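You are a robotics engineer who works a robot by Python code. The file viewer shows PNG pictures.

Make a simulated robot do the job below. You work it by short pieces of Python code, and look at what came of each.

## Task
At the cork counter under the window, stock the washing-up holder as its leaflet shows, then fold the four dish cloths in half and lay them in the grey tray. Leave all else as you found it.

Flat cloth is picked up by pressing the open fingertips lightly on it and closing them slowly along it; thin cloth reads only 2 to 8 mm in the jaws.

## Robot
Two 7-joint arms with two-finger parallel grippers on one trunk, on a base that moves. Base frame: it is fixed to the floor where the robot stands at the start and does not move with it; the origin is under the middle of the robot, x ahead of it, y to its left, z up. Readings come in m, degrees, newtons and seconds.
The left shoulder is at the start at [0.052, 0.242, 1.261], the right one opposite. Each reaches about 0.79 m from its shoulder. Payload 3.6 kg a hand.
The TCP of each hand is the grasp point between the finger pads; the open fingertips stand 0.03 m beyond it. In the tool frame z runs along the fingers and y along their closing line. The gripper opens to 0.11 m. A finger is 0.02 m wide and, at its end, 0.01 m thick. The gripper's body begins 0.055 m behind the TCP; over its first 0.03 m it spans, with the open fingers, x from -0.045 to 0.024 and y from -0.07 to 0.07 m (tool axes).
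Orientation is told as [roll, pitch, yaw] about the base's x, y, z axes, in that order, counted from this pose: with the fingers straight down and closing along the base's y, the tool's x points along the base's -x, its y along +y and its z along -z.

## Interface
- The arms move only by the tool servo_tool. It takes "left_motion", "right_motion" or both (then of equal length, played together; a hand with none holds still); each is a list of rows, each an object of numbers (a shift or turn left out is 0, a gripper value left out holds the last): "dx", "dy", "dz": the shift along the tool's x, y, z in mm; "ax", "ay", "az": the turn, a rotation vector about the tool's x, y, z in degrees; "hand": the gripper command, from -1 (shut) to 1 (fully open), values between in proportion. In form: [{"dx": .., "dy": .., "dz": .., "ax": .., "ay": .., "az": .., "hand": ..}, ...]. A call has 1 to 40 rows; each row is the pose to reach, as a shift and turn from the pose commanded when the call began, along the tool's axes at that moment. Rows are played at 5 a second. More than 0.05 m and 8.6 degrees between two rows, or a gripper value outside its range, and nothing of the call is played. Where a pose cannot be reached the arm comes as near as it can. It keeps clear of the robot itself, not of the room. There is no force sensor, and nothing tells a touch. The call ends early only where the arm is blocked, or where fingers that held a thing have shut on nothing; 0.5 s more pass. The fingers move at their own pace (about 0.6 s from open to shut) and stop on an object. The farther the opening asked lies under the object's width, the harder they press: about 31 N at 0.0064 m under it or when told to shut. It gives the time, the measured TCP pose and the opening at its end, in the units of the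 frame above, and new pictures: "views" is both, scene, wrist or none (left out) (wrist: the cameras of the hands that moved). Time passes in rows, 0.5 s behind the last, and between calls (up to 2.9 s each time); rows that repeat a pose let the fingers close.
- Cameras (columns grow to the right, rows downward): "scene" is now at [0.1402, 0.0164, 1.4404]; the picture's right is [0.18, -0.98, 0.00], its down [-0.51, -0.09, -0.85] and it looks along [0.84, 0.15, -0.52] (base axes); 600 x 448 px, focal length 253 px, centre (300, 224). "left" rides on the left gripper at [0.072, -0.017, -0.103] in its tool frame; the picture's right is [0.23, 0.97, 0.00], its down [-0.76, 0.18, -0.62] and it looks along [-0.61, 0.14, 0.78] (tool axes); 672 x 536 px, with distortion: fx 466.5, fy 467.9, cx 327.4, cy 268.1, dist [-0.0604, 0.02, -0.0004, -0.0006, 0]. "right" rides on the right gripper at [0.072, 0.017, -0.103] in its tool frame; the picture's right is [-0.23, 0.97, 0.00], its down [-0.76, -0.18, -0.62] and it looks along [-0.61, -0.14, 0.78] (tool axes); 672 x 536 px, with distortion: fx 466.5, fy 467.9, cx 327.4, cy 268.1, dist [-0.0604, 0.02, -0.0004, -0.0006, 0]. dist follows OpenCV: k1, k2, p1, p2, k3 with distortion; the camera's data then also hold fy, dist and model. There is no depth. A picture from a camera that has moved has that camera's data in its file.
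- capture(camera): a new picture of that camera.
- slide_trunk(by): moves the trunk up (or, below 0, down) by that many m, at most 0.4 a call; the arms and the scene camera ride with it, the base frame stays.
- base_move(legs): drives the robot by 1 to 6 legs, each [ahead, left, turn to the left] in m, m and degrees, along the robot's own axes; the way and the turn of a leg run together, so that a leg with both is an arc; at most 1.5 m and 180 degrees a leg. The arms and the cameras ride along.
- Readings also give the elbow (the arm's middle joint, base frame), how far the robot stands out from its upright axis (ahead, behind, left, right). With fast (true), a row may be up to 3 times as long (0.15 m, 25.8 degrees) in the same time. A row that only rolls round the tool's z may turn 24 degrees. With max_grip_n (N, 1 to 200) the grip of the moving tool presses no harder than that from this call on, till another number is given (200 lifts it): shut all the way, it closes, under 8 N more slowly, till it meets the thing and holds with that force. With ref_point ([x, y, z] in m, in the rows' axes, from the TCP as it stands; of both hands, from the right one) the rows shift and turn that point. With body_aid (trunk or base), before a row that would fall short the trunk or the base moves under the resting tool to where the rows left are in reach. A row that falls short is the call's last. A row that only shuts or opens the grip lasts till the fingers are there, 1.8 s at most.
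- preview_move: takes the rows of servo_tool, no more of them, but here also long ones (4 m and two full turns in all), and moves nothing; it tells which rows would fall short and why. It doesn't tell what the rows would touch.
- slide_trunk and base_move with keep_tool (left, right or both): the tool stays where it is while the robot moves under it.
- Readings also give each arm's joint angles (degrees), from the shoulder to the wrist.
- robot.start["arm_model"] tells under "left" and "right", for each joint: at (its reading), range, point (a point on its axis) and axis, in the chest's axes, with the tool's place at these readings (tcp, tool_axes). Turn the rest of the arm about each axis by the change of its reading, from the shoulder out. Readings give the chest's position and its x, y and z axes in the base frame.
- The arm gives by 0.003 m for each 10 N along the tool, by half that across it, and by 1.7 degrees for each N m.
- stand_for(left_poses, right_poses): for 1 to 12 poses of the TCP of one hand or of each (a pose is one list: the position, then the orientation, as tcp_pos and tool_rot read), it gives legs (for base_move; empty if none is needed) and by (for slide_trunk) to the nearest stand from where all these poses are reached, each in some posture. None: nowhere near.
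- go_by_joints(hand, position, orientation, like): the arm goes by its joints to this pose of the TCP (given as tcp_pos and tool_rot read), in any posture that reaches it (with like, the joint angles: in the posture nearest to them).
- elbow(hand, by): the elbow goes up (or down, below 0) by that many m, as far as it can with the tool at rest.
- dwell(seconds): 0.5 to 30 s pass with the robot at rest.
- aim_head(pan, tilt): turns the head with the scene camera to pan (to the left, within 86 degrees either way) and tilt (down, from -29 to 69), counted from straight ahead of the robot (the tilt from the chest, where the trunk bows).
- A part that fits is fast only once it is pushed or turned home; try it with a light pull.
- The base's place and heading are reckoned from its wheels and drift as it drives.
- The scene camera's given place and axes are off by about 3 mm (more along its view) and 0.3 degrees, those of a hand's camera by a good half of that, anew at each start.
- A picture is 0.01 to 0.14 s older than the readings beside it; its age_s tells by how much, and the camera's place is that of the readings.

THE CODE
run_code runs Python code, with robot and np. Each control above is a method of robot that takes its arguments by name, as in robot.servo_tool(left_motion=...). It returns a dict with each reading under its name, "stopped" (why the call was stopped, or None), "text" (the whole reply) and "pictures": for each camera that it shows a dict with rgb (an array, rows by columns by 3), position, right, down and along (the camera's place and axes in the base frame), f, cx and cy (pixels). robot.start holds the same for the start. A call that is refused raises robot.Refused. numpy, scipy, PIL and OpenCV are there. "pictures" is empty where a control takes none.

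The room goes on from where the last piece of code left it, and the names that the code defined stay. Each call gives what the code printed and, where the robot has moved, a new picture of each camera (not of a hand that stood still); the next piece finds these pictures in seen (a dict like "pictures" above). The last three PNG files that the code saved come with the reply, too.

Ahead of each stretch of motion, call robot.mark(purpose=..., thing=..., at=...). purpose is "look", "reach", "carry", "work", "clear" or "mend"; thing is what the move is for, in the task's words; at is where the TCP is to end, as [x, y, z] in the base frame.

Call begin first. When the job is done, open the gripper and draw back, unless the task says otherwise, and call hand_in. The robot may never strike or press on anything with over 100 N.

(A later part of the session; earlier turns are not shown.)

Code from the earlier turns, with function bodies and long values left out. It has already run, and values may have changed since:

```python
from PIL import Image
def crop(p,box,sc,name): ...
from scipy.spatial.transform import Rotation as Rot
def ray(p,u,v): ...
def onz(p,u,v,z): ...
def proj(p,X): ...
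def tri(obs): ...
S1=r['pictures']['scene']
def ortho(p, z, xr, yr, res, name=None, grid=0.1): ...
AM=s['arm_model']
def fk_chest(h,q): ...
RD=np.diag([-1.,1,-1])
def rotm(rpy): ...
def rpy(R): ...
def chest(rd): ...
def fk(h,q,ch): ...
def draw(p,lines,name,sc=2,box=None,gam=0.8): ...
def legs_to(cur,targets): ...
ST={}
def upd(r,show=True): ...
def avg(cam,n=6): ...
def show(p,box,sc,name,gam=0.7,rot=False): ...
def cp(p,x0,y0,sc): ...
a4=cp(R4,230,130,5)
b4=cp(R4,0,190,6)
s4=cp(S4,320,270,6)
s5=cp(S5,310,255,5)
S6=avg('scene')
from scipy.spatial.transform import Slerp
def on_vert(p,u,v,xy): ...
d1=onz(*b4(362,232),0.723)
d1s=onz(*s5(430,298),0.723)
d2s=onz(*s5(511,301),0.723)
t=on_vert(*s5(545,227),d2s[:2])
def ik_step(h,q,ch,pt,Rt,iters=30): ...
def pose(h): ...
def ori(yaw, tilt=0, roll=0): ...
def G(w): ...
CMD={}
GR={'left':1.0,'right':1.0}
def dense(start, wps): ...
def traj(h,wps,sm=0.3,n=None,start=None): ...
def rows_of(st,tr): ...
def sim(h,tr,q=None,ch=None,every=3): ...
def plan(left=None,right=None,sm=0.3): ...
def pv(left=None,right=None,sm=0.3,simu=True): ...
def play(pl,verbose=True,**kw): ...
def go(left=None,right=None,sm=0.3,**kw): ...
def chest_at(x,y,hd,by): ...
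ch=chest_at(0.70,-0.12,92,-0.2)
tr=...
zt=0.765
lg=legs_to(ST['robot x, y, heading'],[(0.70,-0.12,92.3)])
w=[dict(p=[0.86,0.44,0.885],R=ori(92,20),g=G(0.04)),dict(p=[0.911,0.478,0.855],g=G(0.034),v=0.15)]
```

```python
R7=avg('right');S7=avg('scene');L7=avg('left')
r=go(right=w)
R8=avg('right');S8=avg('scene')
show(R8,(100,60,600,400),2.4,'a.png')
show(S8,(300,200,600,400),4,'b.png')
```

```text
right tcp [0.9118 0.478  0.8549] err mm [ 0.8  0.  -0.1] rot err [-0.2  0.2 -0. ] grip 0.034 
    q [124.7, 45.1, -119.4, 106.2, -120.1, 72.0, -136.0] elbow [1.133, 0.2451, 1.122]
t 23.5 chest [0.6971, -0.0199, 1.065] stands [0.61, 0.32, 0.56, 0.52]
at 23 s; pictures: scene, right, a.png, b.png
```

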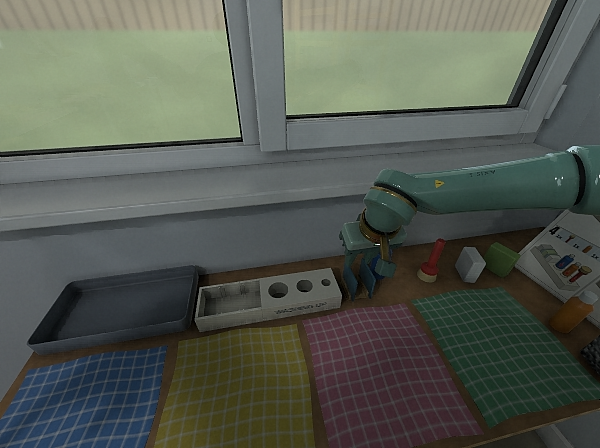

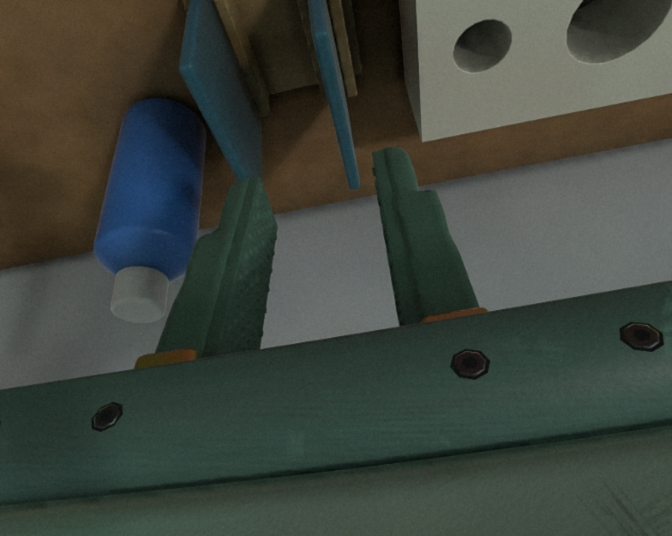

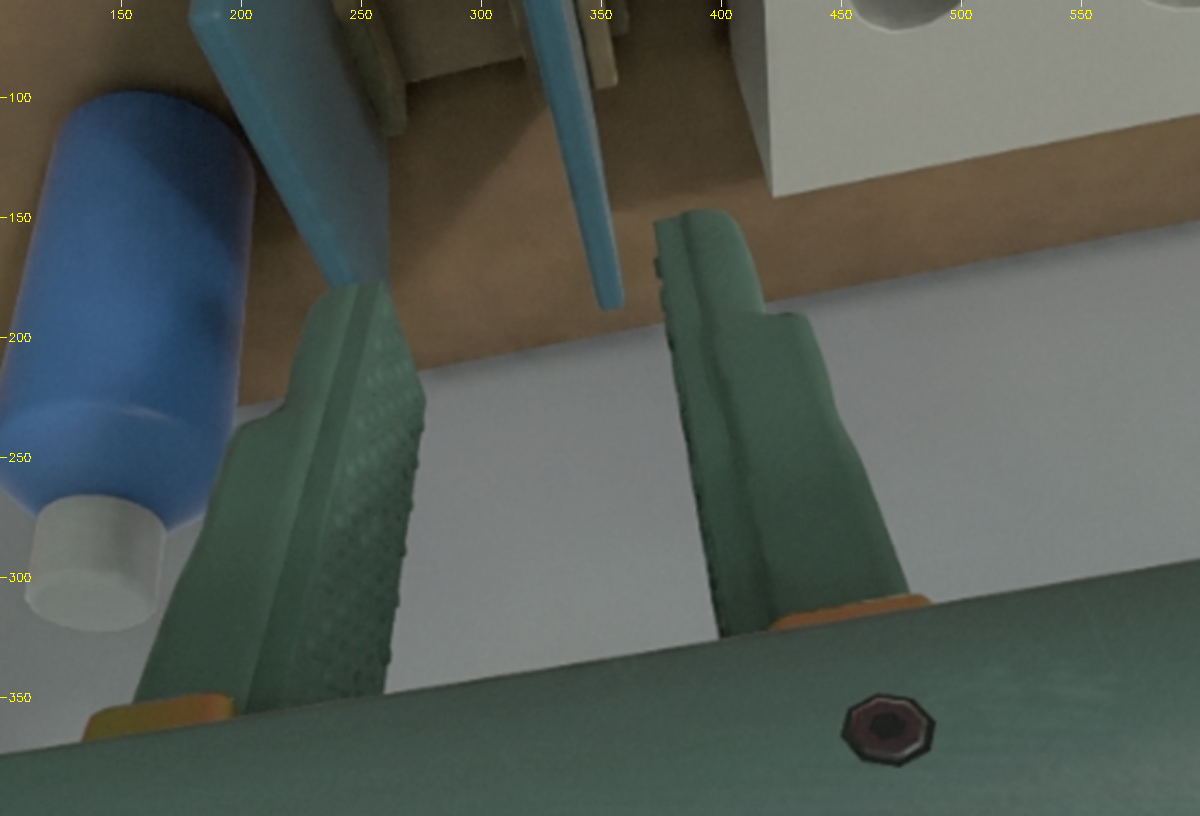

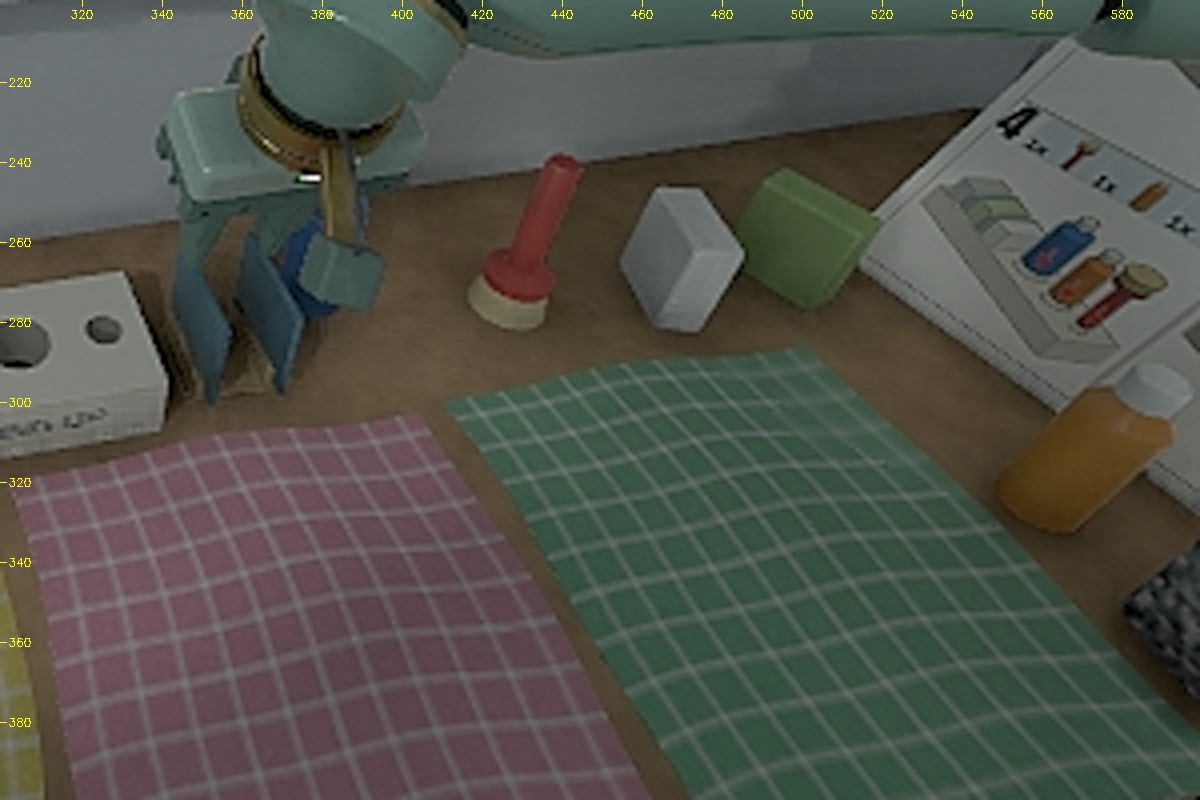

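```python
def tool2w(h,X):
    p,R=pose(h);return np.atleast_2d(X)@R.T+p
for w_,P_ in ((0.017,R8),):
    print(proj(P_,tool2w('right',[[0.01,w_,0.03],[0.01,-w_,0.03],[-0.01,-w_,0.03],[-0.01,w_,0.03],[0.01,w_,0.0],[0.01,-w_,0.0]])))
show(R8,(160,0,440,240),4.5,'a.png')
show(R8,(390,0,672,160),4.5,'b.png')
```

```text
[[372.3463 150.7521]
 [266.8283 173.546 ]
 [284.6094 224.98  ]
 [382.63   205.496 ]
 [381.1693 200.5953]
 [255.2157 225.8822]]
at 23 s; pictures: a.png, b.png
```

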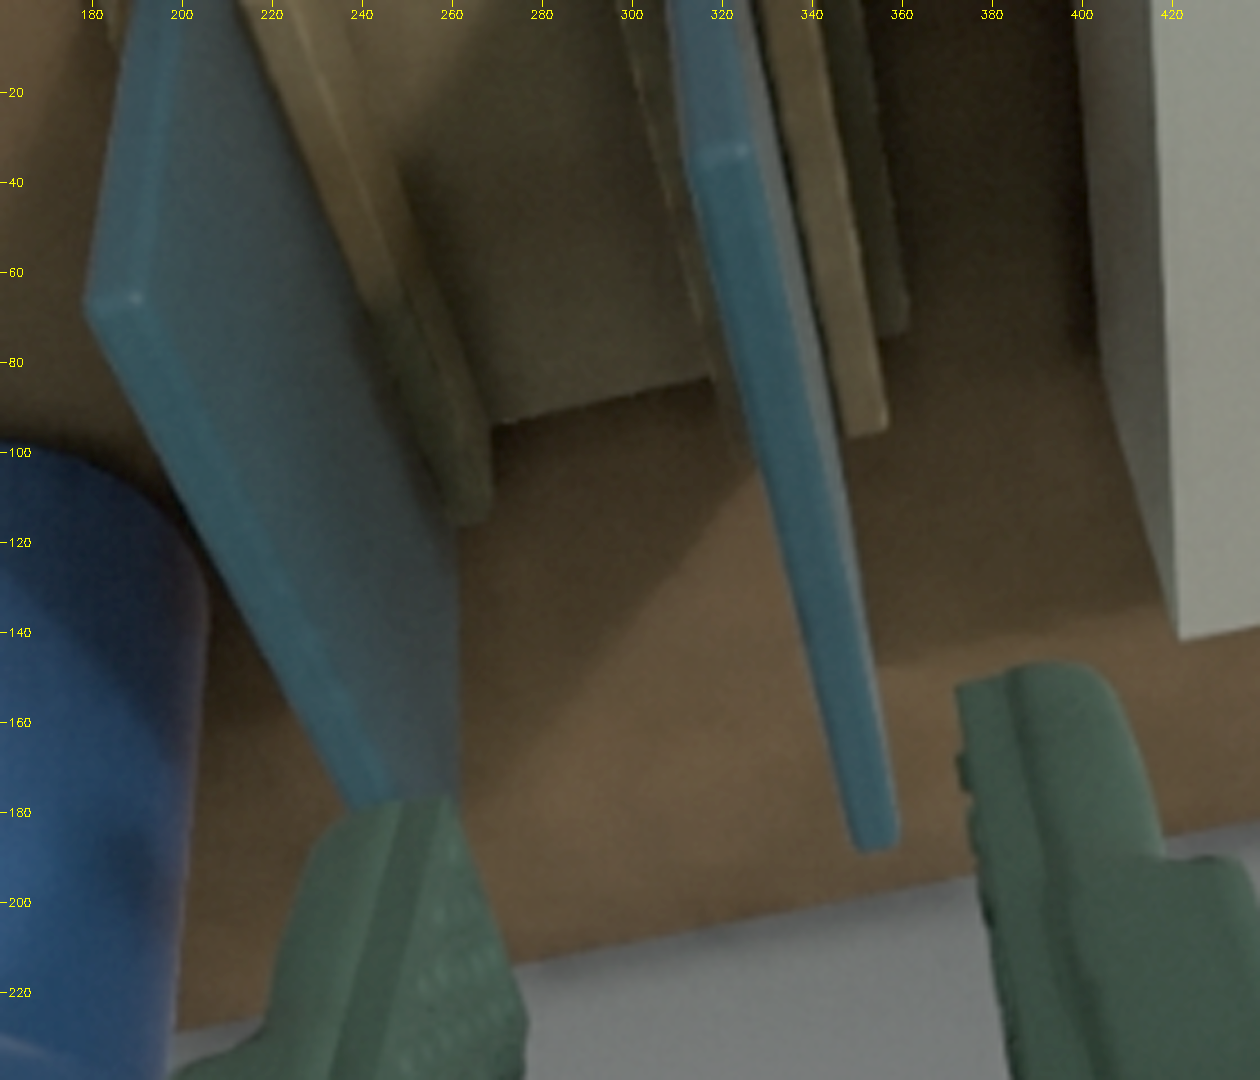

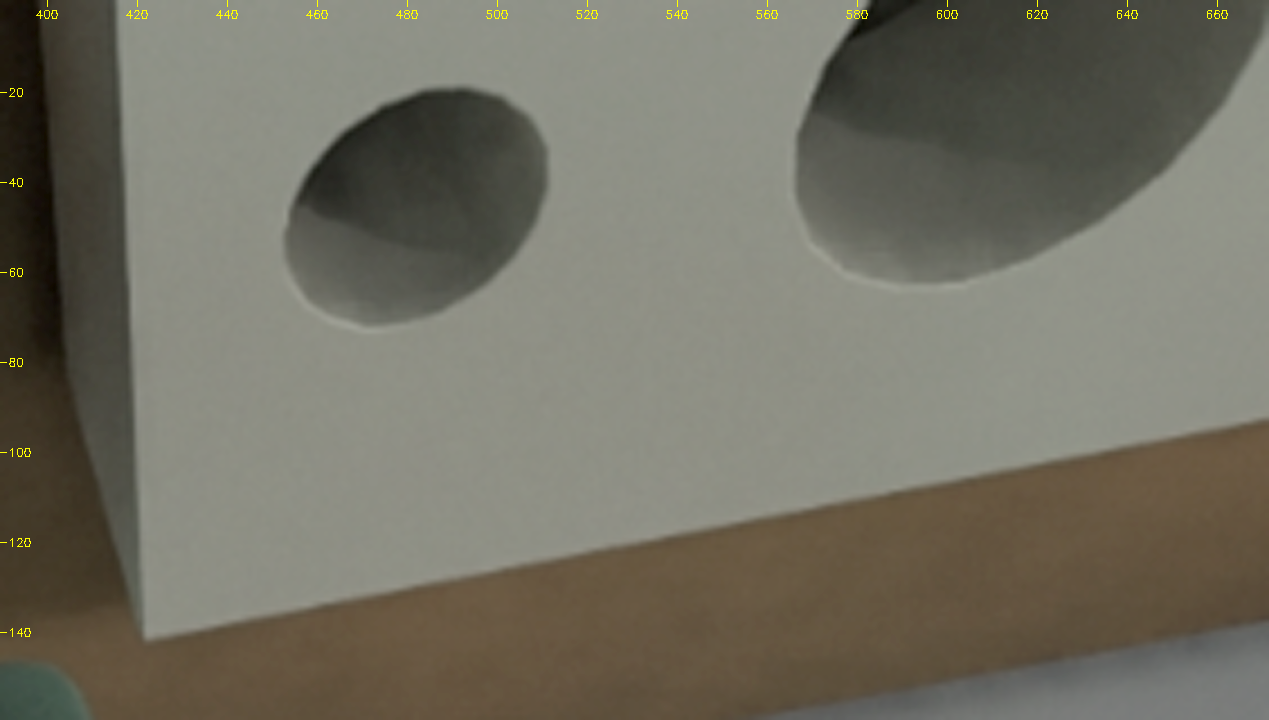

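```python
a8=cp(R8,160,0,4.5);b8=cp(R8,390,0,4.5)
for z in (0.785,0.79,0.795):
    A=onz(*a8(720,150),z);B=onz(*a8(873,848),z);print(z,A,B,np.linalg.norm(A-B),'thick',np.linalg.norm(onz(*a8(690,160),z)-onz(*a8(755,150),z)),'div2',onz(*a8(115,300),z))
print('BRt',onz(*b8(145,640),0.765),'BRb',onz(*b8(66,370),0.721), on_vert(*b8(145,640),onz(*b8(66,370),0.721)[:2]))
for c in [(283,240),(549,165),(455,87),(372,332)]: print(onz(*b8(*c),0.765))
im1=show(R7,(480,105,560,185),8,None);im2=show(R7,(110,185,190,265),8,None)
Image.fromarray(np.hstack([im1,im2])).save('a.png')
show(R7,(130,160,540,360),3,'b.png')
```

```text
0.785 [0.9049 0.46   0.785 ] [0.9043 0.5373 0.785 ] 0.07727828371249866 thick 0.004744026809133066 div2 [0.9515 0.4609 0.785 ]
0.79 [0.9046 0.457  0.79  ] [0.9041 0.5316 0.79  ] 0.07458378288570304 thick 0.004578614437824486 div2 [0.9496 0.4579 0.79  ]
0.795 [0.9044 0.454  0.795 ] [0.9039 0.5259 0.795 ] 0.07188928205890746 thick 0.004413202066515799 div2 [0.9477 0.4548 0.795 ]
BRt [0.8691 0.5364 0.765 ] BRb [0.8698 0.5351 0.721 ] [0.8693 0.535  0.7664]
[0.8562 0.4919 0.765 ]
[0.8334 0.4896 0.765 ]
[0.8424 0.4806 0.765 ]
[0.8476 0.5033 0.765 ]
at 23 s; pictures: a.png, b.png
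```

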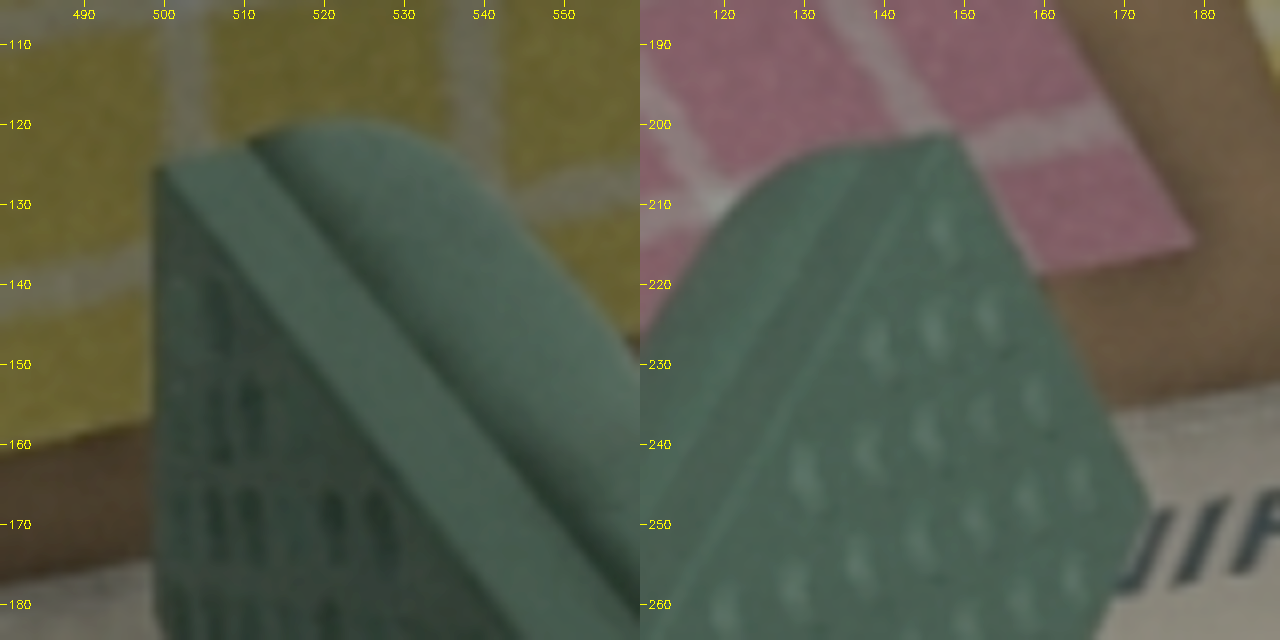

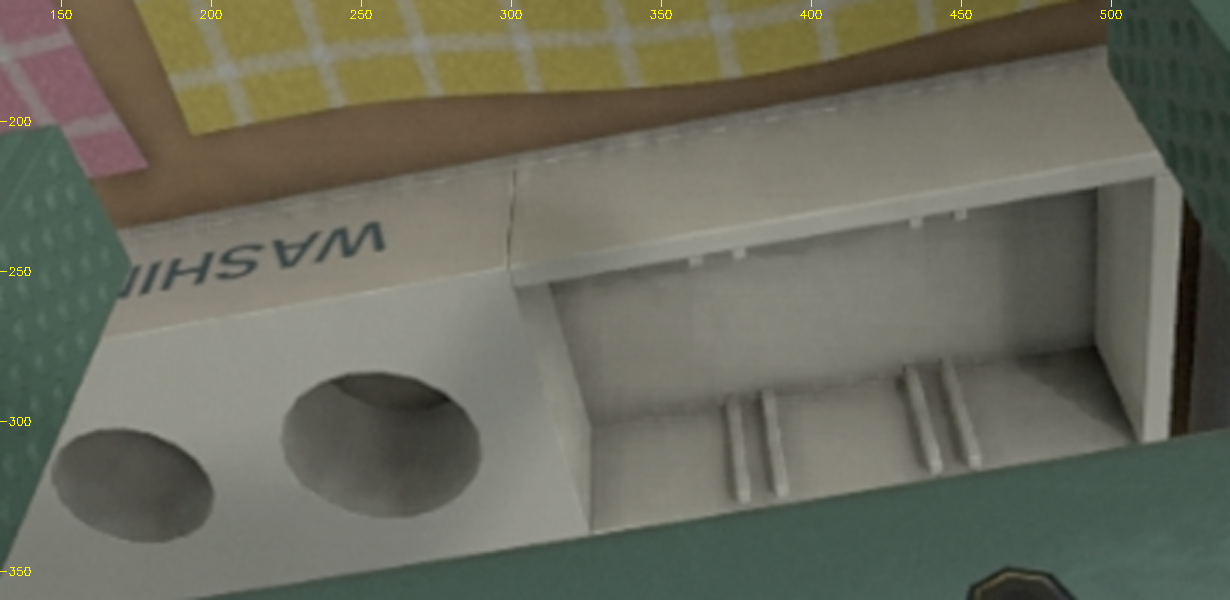

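```python
def tcam(P,p,R):
    d=dict(P);d['position']=R.T@(P['position']-p)
    for k in('right','down','along'): d[k]=R.T@P[k]
    return d
TC={'right':tcam(R8,*pose('right')),'left':tcam(L7,*pose('left'))}
print({k:TC['right'][k] for k in('position','right','down','along')})
for u,v in[(498.6,125.6),(148.8,200.7),(372.3,152),(259.3,176.3),(498.8,181),(173.2,248)]: print(onz(TC['right'],u,v,0.03))
b7=cp(R7,130,160,3)
for n,c in[('seam',(508,268)),('iFR',(515,288)),('iFL',(1153,177)),('iBR',(591,531)),('f1',(696,262)),('f2',(740,254)),('f3',(915,222)),('f4',(961,214)),('b1',(742,498)),('b2',(781,492)),('b3',(935,468)),('b4',(974,463))]:
    print(n,onz(*b7(*c),0.765))
def circ(P,pix,z):
    X=np.array([onz(P,u,v,z)[:2] for u,v in pix]);A=np.c_[2*X,np.ones(len(X))];k=np.linalg.lstsq(A,(X**2).sum(1),rcond=None)[0]
    r_=np.sqrt(k[2]+k[0]**2+k[1]**2);return k[:2],2*r_,np.abs(np.linalg.norm(X-k[:2],axis=1)-r_).max()
print('big',circ(R7,[b7(*c)[1:] for c in[(282,438),(370,371),(482,450),(395,518),(310,390),(450,395),(320,497)]],0.765))
print('mid',circ(R7,[b7(*c)[1:] for c in[(52,475),(120,428),(214,492),(150,543),(185,450),(85,522)]],0.765))
print('small',circ(R8,[b8(*c)[1:] for c in[(283,240),(549,165),(455,87),(372,332)]],0.765))
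print('mid8',circ(R8,[b8(*c)[1:] for c in[(795,180),(830,60),(920,290),(1100,218),(1240,70),(825,255)]],0.765))
```

```text
{'position': array([ 0.0727,  0.0176, -0.1042]), 'right': array([-0.2283,  0.9735,  0.001 ]), 'down': array([-0.7608, -0.1776, -0.6243]), 'along': array([-0.6077, -0.1432,  0.7812])}
[0.0096 0.0553 0.03  ]
[ 0.0097 -0.0584  0.03  ]
[0.0096 0.0169 0.03  ]
[ 0.0096 -0.0196  0.03  ]
[-0.0094  0.0552  0.03  ]
[-0.0102 -0.0587  0.03  ]
seam [0.692  0.4483 0.765 ]
iFR [0.6917 0.4538 0.765 ]
iFL [0.5588 0.4512 0.765 ]
iBR [0.6906 0.5305 0.765 ]
f1 [0.6529 0.4544 0.765 ]
f2 [0.6435 0.4542 0.765 ]
f3 [0.607 0.453 0.765]
f4 [0.5976 0.4528 0.765 ]
b1 [0.6525 0.5262 0.765 ]
b2 [0.643 0.526 0.765]
b3 [0.6061 0.5252 0.765 ]
b4 [0.5969 0.5253 0.765 ]
big (array([0.733 , 0.4935]), np.float64(0.047050879347151124), np.float64(0.00025280385054353427))
mid (array([0.7961, 0.4947]), np.float64(0.038948703932704436), np.float64(0.0002282960214146576))
small (array([0.8447, 0.492 ]), np.float64(0.02318454181265945), np.float64(5.2244798060655656e-05))
mid8 (array([0.7928, 0.4913]), np.float64(0.037883851563376744), np.float64(0.00030287839133678884))
at 23 s; pictures: none, as the robot has not moved
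```

```python
OFF={'right':np.array([0.0003,0.0014,0]),'left':np.zeros(3)}
def fix(P,h,R=None):
    # correct the hand camera's mount offset
    T=TC[h];M=np.c_[P['right'],P['down'],P['along']]@np.linalg.inv(np.c_[T['right'],T['down'],T['along']])
    d=dict(P);d['position']=P['position']+M@OFF[h];return d
def cam(h,n=5):
    P=fix(avg(h,n),h);P['tcp']=pose(h);return P
R7c=fix(R7,'right');R8c=fix(R8,'right')
robot.mark(purpose='reach',thing='divider',at=[0.903,0.488,0.796])
Rd=ori(90.5,20)
r=go(right=[dict(p=[0.9025,0.488,0.832],R=Rd,g=G(0.024),v=0.08),dict(p=[0.9025,0.488,0.796],v=0.07),dict(t=0.2),dict(g=-1,t=0.4),dict(t=0.3)])
R9=cam('right')
```

```text
right tcp [0.9033 0.4884 0.7959] err mm [ 0.8  0.4 -0.1] rot err [ 0.  0. -0.] grip 0.0041 
    q [116.6, 41.2, -120.1, 101.4, -125.1, 66.9, -129.6] elbow [1.116, 0.2639, 1.091]
t 26.8 chest [0.6971, -0.0197, 1.0649] stands [0.62, 0.32, 0.56, 0.5]
at 27 s; pictures: scene, right
```

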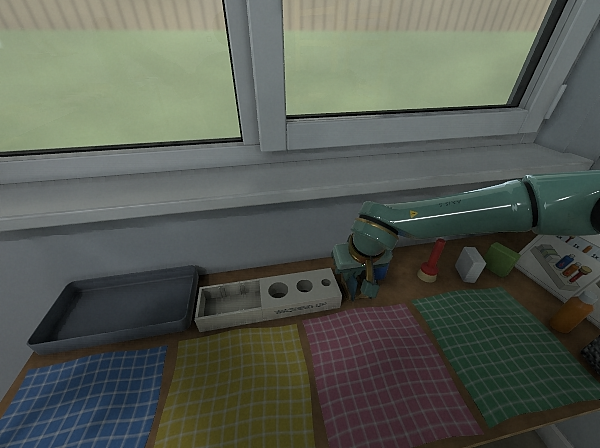

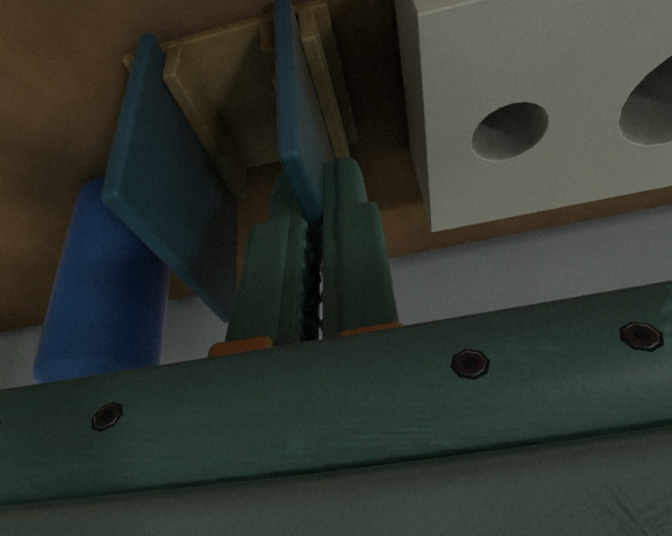

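```python
show(R9,(90,0,450,250),3.5,'a.png')
show(R9,(380,0,672,250),3.5,'b.png')
```

```text
at 27 s; pictures: a.png, b.png
```

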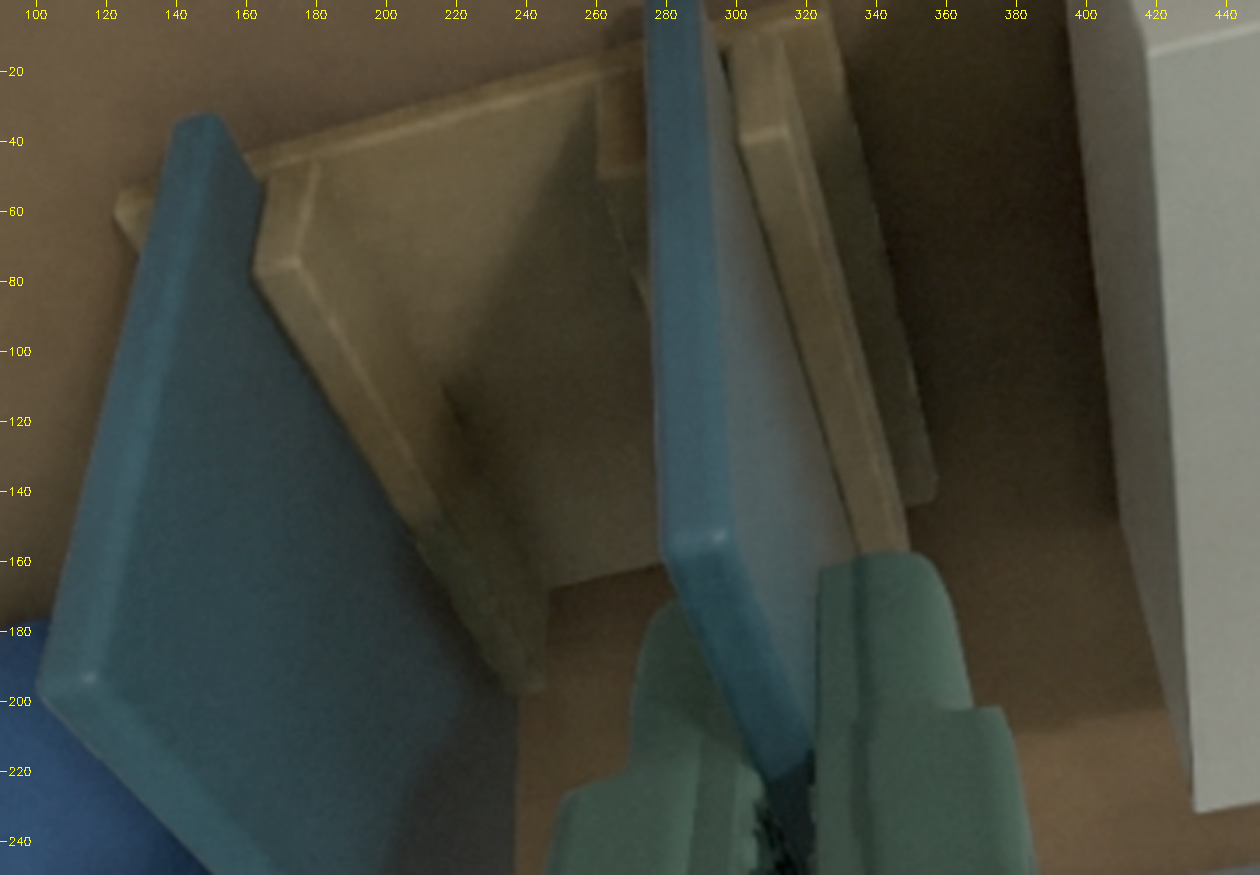

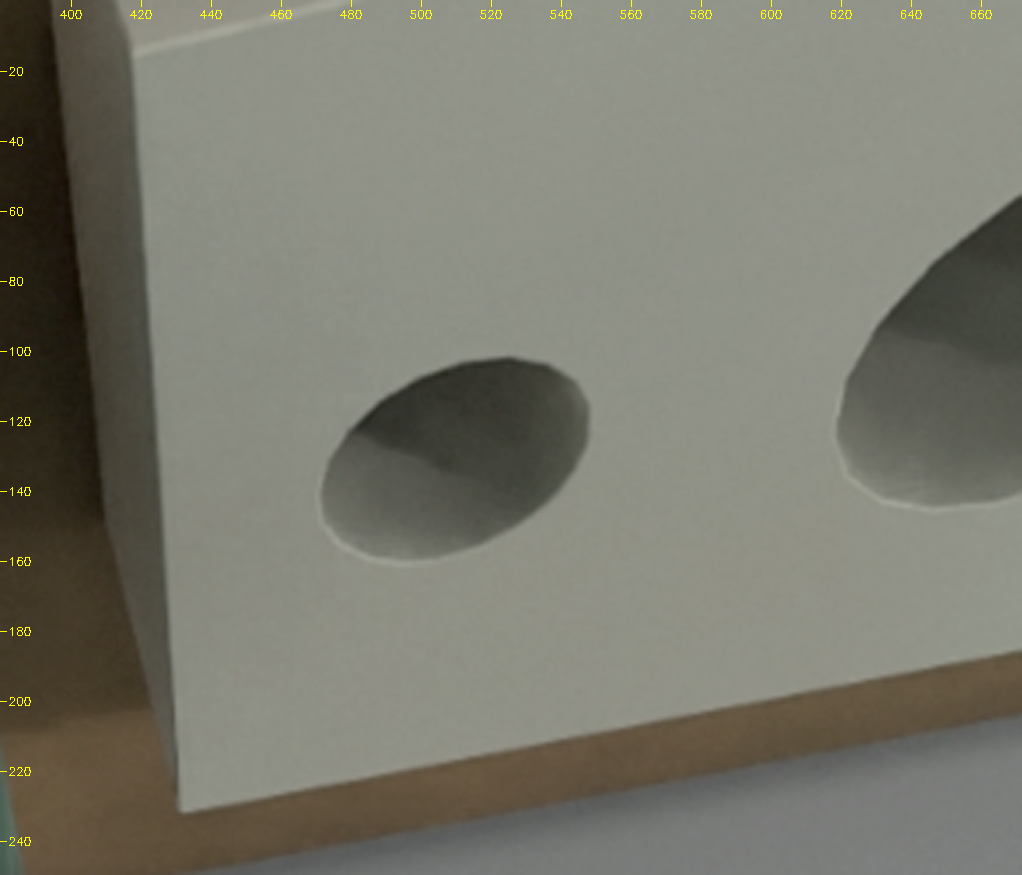

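```python
a8=cp(R8c,160,0,4.5);b8=cp(R8c,390,0,4.5);a9=cp(R9,90,0,3.5);b9=cp(R9,380,0,3.5)
print('div1 top',tri([a8(720,152),a9(695,543)]))
print('div2 top',tri([a8(113,302),a9(68,685)]))
print('BRt',tri([b8(145,640),b9(180,812)]))
print('stand corner',tri([a8(908,333),a9(937,500)]))
X,_=tri([a8(113,302),a9(68,685)]);print('div2 bottom',on_vert(*a9(197,118),X[:2]))
for z in(0.763,0.765,0.767):
    print(z,'small',circ(R9,[b9(*c)[1:] for c in[(320,495),(400,564),(590,415),(505,358),(352,430),(520,522)]],z),circ(R8c,[b8(*c)[1:] for c in[(283,240),(549,165),(455,87),(372,332)]],z), onz(*b9(133,53),z),onz(*b9(180,812),z))
```

```text
div1 top (array([0.9028, 0.4538, 0.7953]), [0.0003, 0.0003])
div2 top (array([0.9469, 0.4555, 0.7938]), [0.0002, 0.0002])
BRt (array([0.868 , 0.5339, 0.7671]), [0.0001, 0.0001])
stand corner (array([0.89  , 0.5215, 0.7253]), [0.0001, 0.0001])
div2 bottom [0.947  0.4554 0.7276]
0.763 small (array([0.8421, 0.4943]), np.float64(0.02335217072731558), np.float64(0.00033425984496701297)) (array([0.8427, 0.4931]), np.float64(0.023454551856406738), np.float64(5.2853247425505706e-05)) [0.8684 0.4494 0.763 ] [0.8673 0.54   0.763 ]
0.765 small (array([0.8429, 0.4923]), np.float64(0.022912380460791727), np.float64(0.0003279647460215189)) (array([0.8433, 0.4916]), np.float64(0.02317077533487436), np.float64(5.2213776184755964e-05)) [0.8687 0.4481 0.765 ] [0.8676 0.537  0.765 ]
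0.767 small (array([0.8437, 0.4902]), np.float64(0.022472590194107002), np.float64(0.0003216696469950722)) (array([0.844 , 0.4902]), np.float64(0.02288699881323931), np.float64(5.1574305004721543e-05)) [0.869  0.4469 0.767 ] [0.868  0.5341 0.767 ]
at 27 s; pictures: none, as the robot has not moved
```

```python
robot.mark(purpose='carry',thing='divider',at=[0.600,0.489,0.797])
w=[dict(p=[0.9025,0.488,0.835],v=0.1),dict(p=[0.895,0.483,0.868],v=0.12),dict(p=[0.612,0.462,0.862],R=ori(90.8,20),v=0.2)]
pv(right=w)
r=go(right=w)
R10=cam('right')
show(R10,(130,0,520,260),3.2,'a.png')
```

```text
right 12 rows
0 p [0.902 0.488 0.803] q [ 117.   41. -120.  102. -125.   67. -130.] err 0.000 elb [1.12 0.26 1.09] wr [0.9  0.42 0.98]
3 p [0.891 0.484 0.862] q [ 125.   41. -118.  104. -120.   74. -133.] err 0.000 elb [1.12 0.26 1.13] wr [0.89 0.42 1.04]
6 p [0.781 0.475 0.866] q [ 123.   25. -114.  100. -120.   78. -123.] err 0.000 elb [1.03 0.3  1.13] wr [0.78 0.41 1.04]
9 p [0.662 0.466 0.863] q [ 120.    5. -111.   85. -119.   81. -119.] err 0.000 elb [0.93 0.31 1.12] wr [0.66 0.4  1.04]
11 p [0.612 0.462 0.862] q [ 118.   -4. -110.   76. -117.   83. -120.] err 0.000 elb [0.88 0.31 1.11] wr [0.61 0.4  1.04]
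every row is in reach
right tcp [0.6129 0.4618 0.8621] err mm [ 0.9 -0.2  0.1] rot err [-0.1  0.2  0.1] grip 0.0041 
    q [118.4, -3.5, -109.9, 77.0, -117.1, 82.5, -120.1] elbow [0.8809, 0.31, 1.1162]
t 30.2 chest [0.6969, -0.0197, 1.0649] stands [0.6, 0.32, 0.56, 0.3]
at 30 s; pictures: scene, right, a.png
```

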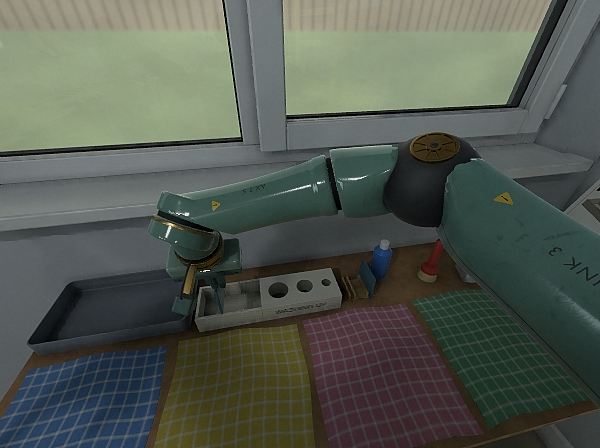

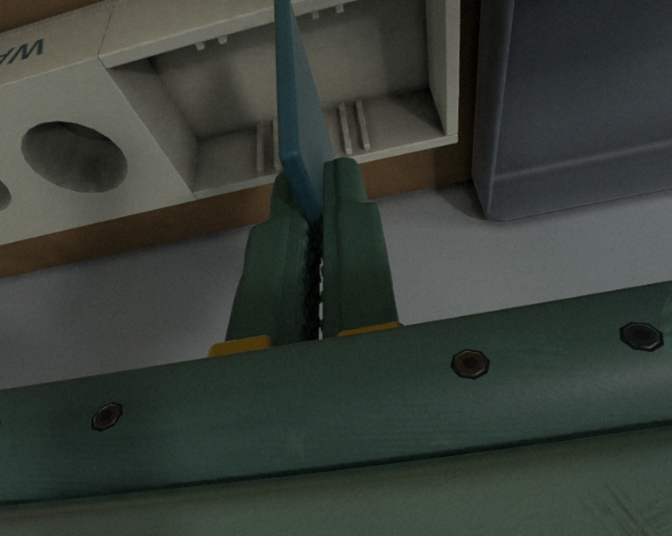

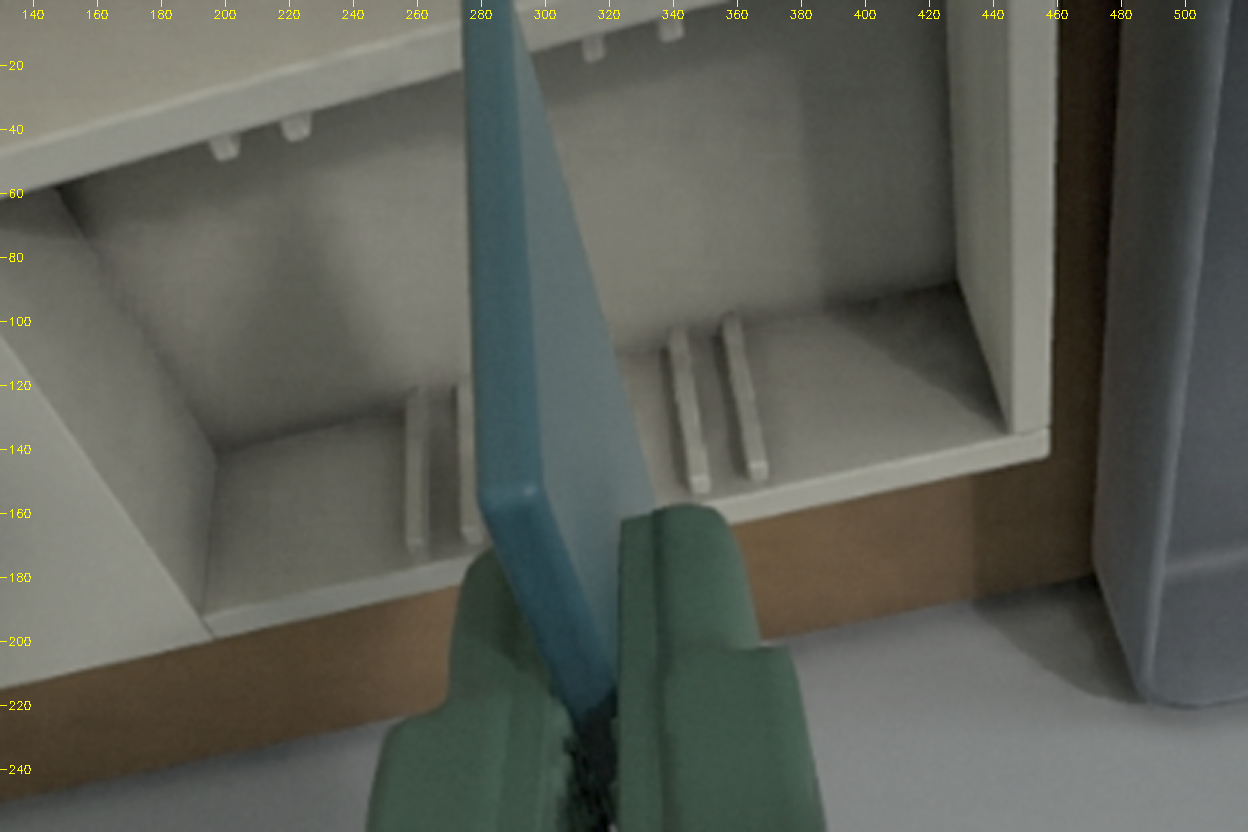

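```python
a10=cp(R10,130,0,3.2)
for z in(0.763,0.765,0.767,0.769):
    A=onz(*a10(203,616),z);B=onz(*a10(1012,435),z);C=onz(*a10(1049,457),z)
    F1=onz(*a10(0,199),z);F2=onz(*a10(460,70),z)
    u=(B-A)/np.linalg.norm(B-A);n=np.array([u[1],-u[0],0])
    print(z,'iBR',A,'iBL',B,'len %.4f'%np.linalg.norm(A-B),'inner w %.4f %.4f'%((A-F1)@n,(A-F2)@n),'yaw %.2f'%np.degrees(np.arctan2(-u[1],-u[0])),'F',F1,F2)
for z in (0.762,0.764,0.766):
    pts={n:onz(*a10(*c),z) for n,c in[('f1',(226,151)),('f2',(297,131)),('f3',(594,52)),('f4',(672,33)),('b1',(416,553)),('b2',(473,539)),('b3',(700,486)),('b4',(759,473))]}
    print(z,(pts['f3']+pts['f4'])/2,(pts['b3']+pts['b4'])/2,'|',(pts['f1']+pts['f2'])/2,(pts['b1']+pts['b2'])/2)
print('floor',on_vert(*a10(216,453),onz(*a10(203,616),0.767)[:2]),on_vert(*a10(957,283),onz(*a10(1012,435),0.767)[:2]))
def on_plane(p,u,v,p0,n):
    o,d=ray(p,u,v);return o+d*((np.array(p0)-o)@n)/(d@n)
p,R=R10['tcp']
for c in[(515,0),(585,250),(655,505),(545,490)]:
    print(on_plane(*a10(*c),p+R[:,1]*0.0025,R[:,1])-p)
```

```text
0.763 iBR [0.6911 0.5321 0.763 ] iBL [0.5559 0.529  0.763 ] len 0.1352 inner w 0.0785 0.0783 yaw 1.33 F [0.6817 0.4534 0.763 ] [0.6215 0.4522 0.763 ]
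0.765 iBR [0.6899 0.5301 0.765 ] iBL [0.5563 0.527  0.765 ] len 0.1337 inner w 0.0775 0.0774 yaw 1.33 F [0.6807 0.4523 0.765 ] [0.6212 0.4511 0.765 ]
0.767 iBR [0.6888 0.528  0.767 ] iBL [0.5568 0.525  0.767 ] len 0.1321 inner w 0.0766 0.0765 yaw 1.33 F [0.6797 0.4512 0.767 ] [0.6209 0.45   0.767 ]
0.769 iBR [0.6877 0.526  0.769 ] iBL [0.5572 0.523  0.769 ] len 0.1305 inner w 0.0757 0.0756 yaw 1.33 F [0.6787 0.4501 0.769 ] [0.6206 0.4489 0.769 ]
0.762 [0.601  0.4545 0.762 ] [0.6002 0.5273 0.762 ] | [0.6478 0.4552 0.762 ] [0.6476 0.5288 0.762 ]
0.764 [0.6009 0.4534 0.764 ] [0.6001 0.5253 0.764 ] | [0.6472 0.4541 0.764 ] [0.647  0.5269 0.764 ]
0.766 [0.6008 0.4523 0.766 ] [0.6001 0.5233 0.766 ] | [0.6466 0.453  0.766 ] [0.6464 0.5249 0.766 ]
floor [0.6894 0.5277 0.7288] [0.5577 0.5252 0.7301]
[-0.0023 -0.0284 -0.0751]
[-0.0027 -0.0002 -0.0733]
[-0.0033  0.0374 -0.0697]
[-0.0021 -0.0288 -0.0069]
at 30 s; pictures: none, as the robot has not moved
```

```python
def rel(h,target):
    # command that brings the measured TCP to target (removes the standing tracking offset)
    return np.array(target)+(CMD[h][0]-pose(h)[0]) if h in CMD else np.array(target)
r=go(right=[dict(p=rel('right',[0.6005,0.4862,0.848]),R=ori(91.0,20),v=0.08),dict(p=rel('right',[0.6005,0.4862,0.842]),v=0.04)])
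R11=cam('right')
def slot_lines(cx,cy,yaw,z=0.764,half=0.0362):
    u=np.array([np.cos(np.radians(yaw)),np.sin(np.radians(yaw)),0]);n=np.array([u[1],-u[0],0]);c=np.array([cx,cy,z])
    return [[c+a*half*u+b*0.0047*n] for a in(-1,1) for b in(-1,1)]
draw(R11,slot_lines(0.6005,0.4878,90.6)+slot_lines(0.6471,0.4888,90.6)+[[[0.6888,0.528,0.767]],[[0.5568,0.525,0.767]]],'a.png',sc=3.2,box=(110,0,500,260),gam=0.7);
```

```text
right tcp [0.6004 0.4861 0.842 ] err mm [ 0.8 -0.3  0.1] rot err [-0.1  0.1 -0.2] grip 0.0041 
    q [114.6, -7.7, -110.9, 66.3, -116.1, 80.6, -125.1] elbow [0.858, 0.308, 1.0939]
t 31.4 chest [0.697, -0.0197, 1.0649] stands [0.63, 0.32, 0.56, 0.3]
at 31 s; pictures: scene, right, a.png
```

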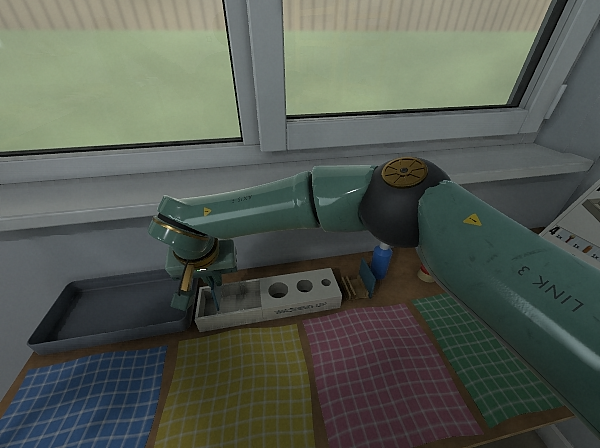

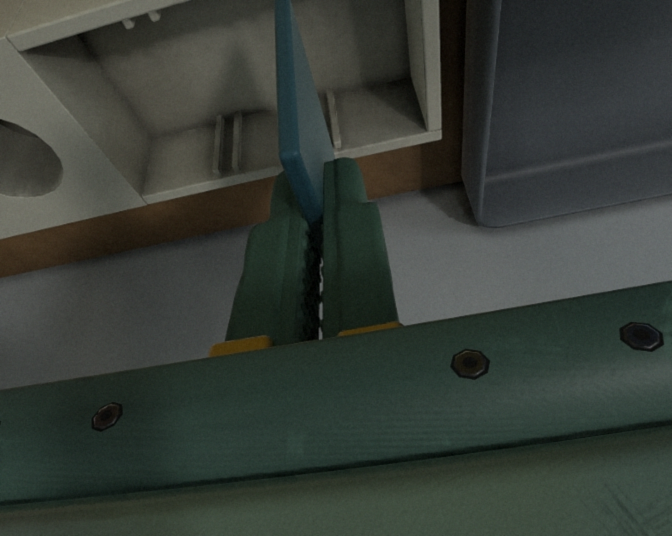

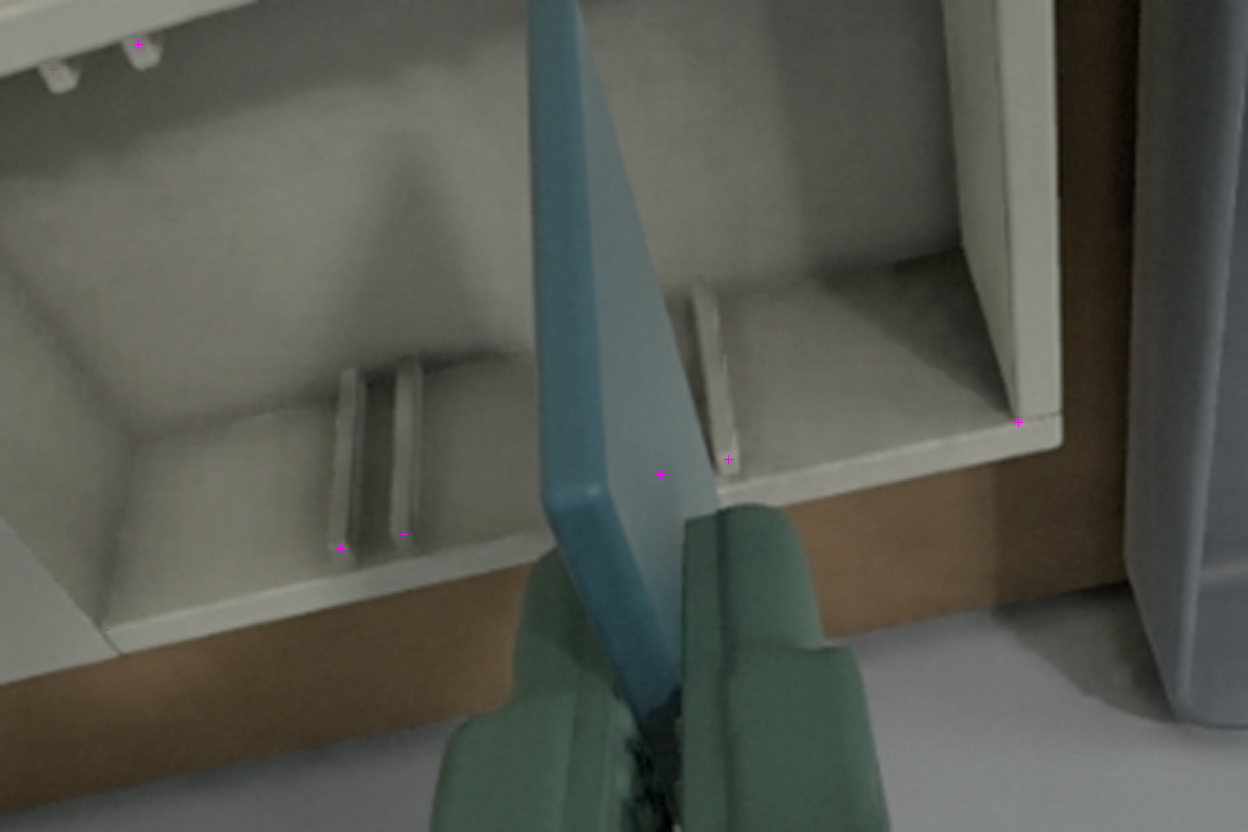

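```python
def dz(h,d,v=0.04,**kw):
    return go(**{h:[dict(p=CMD[h][0]+[0,0,d],v=v)]},sm=0.2,**kw)
def lag(h): return pose(h)[0]-CMD[h][0]
r=dz('right',-0.013)
if abs(lag('right')[2])<0.0012:
    r=dz('right',-0.028,0.05)
R12=cam('right')
```

```text
right tcp [0.6005 0.4861 0.8289] err mm [ 0.9 -0.3 -0. ] rot err [-0.2  0.1 -0.2] grip 0.0041 
    q [113.1, -8.0, -111.6, 65.8, -116.7, 79.5, -124.4] elbow [0.857, 0.309, 1.0859]
t 32.4 chest [0.6969, -0.0199, 1.065] stands [0.63, 0.32, 0.56, 0.3]
right tcp [0.6004 0.4859 0.8019] err mm [ 0.8 -0.5  1. ] rot err [-0.2  0.1 -0.1] grip 0.0041 
    q [110.1, -8.7, -113.0, 64.4, -118.0, 77.2, -123.0] elbow [0.854, 0.309, 1.069]
t 33.5 chest [0.697, -0.0199, 1.065] stands [0.63, 0.32, 0.56, 0.3]
at 34 s; pictures: scene, right
```

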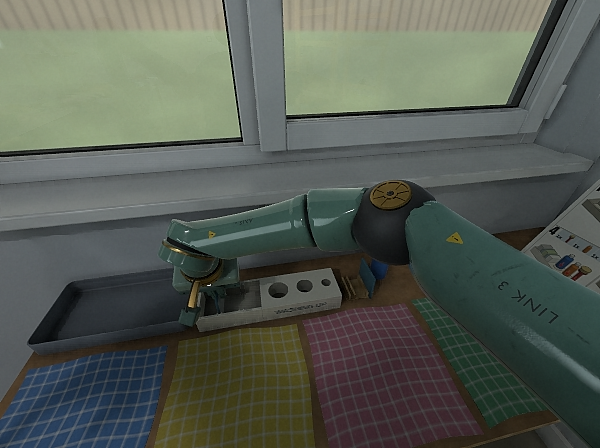

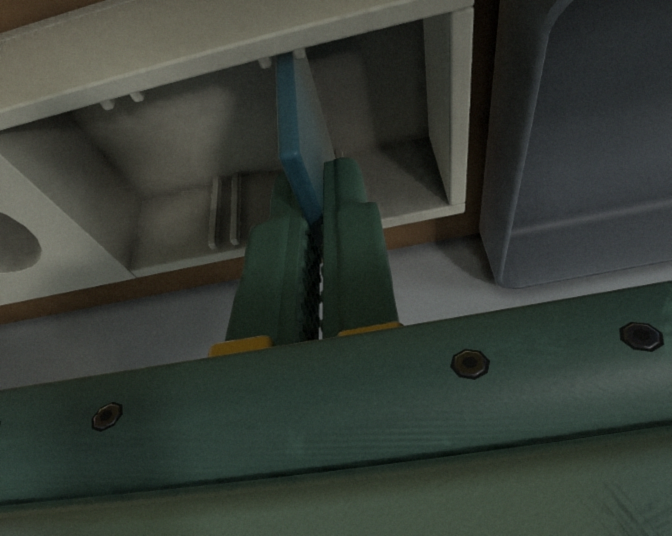

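```python
robot.mark(purpose='work',thing='divider',at=[0.600,0.486,0.797])
r=dz('right',-0.007,0.015)
R13=cam('right')
show(R13,(200,0,420,250),4,'a.png')
```

```text
right tcp [0.6004 0.4858 0.7975] err mm [ 0.8 -0.6  3.6] rot err [ 0.1  0.1 -0.2] grip 0.0041 
    q [109.5, -8.9, -113.3, 64.1, -118.5, 76.7, -122.5] elbow [0.853, 0.3092, 1.0661]
t 34.6 chest [0.6972, -0.0209, 1.0652] stands [0.63, 0.32, 0.56, 0.3]
at 35 s; pictures: scene, right, a.png
```

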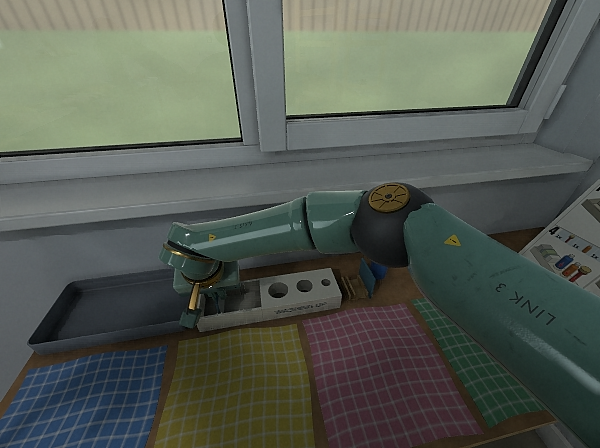

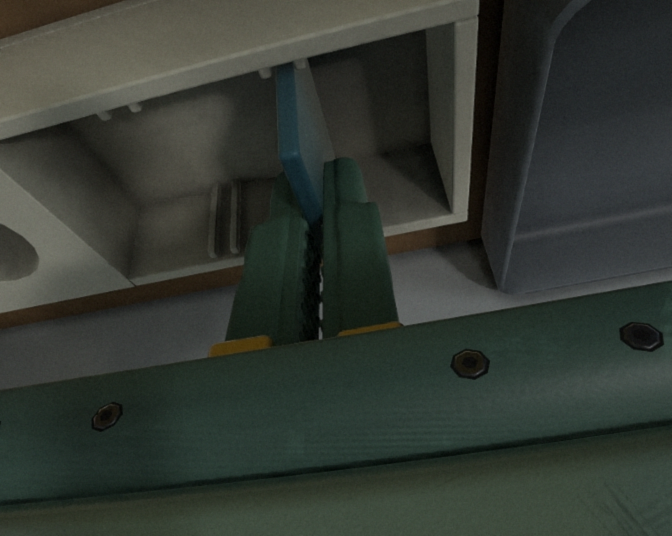

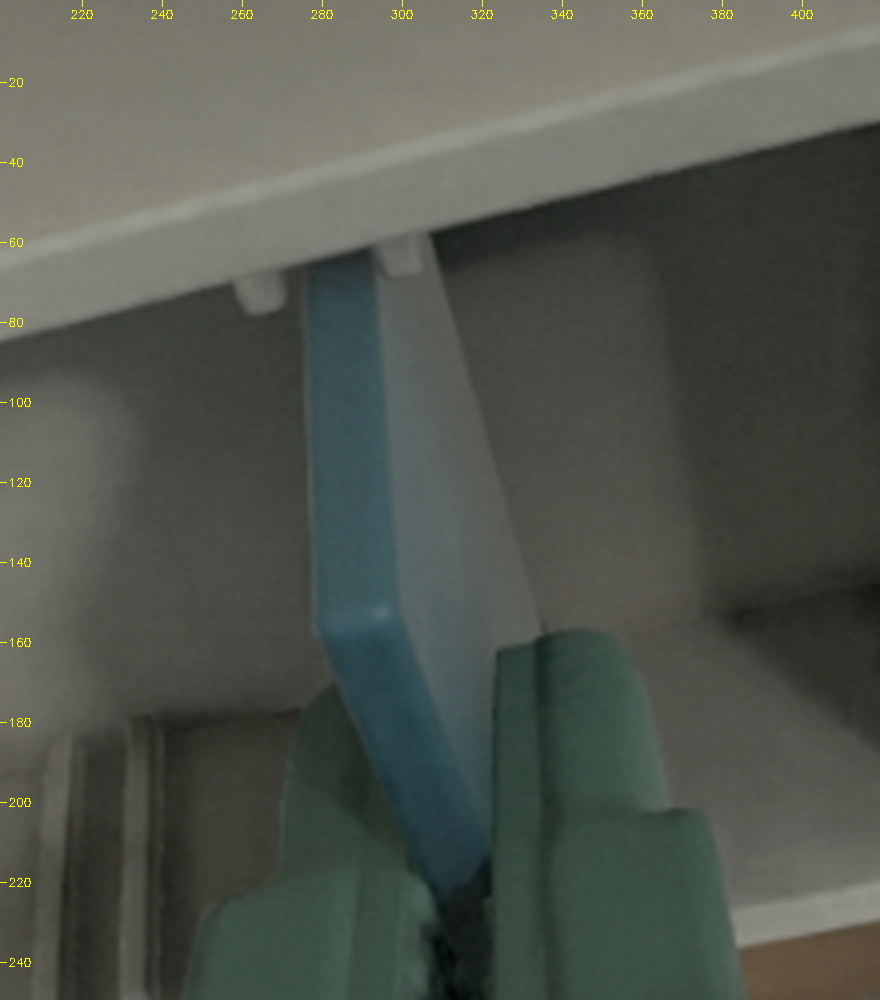

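```python
r=dz('right',-0.004,0.02)
R14=cam('right')
z_pressed=pose('right')[0][2]
print(z_pressed)
```

```text
right tcp [0.6004 0.4858 0.7975] err mm [ 0.8 -0.6  7.6] rot err [ 0.1  0.1 -0.2] grip 0.0041 
    q [109.4, -8.9, -113.3, 63.9, -118.4, 76.7, -122.6] elbow [0.852, 0.309, 1.0661]
t 35.2 chest [0.6974, -0.0214, 1.0653] stands [0.63, 0.32, 0.56, 0.3]
0.7975
at 35 s; pictures: scene
```

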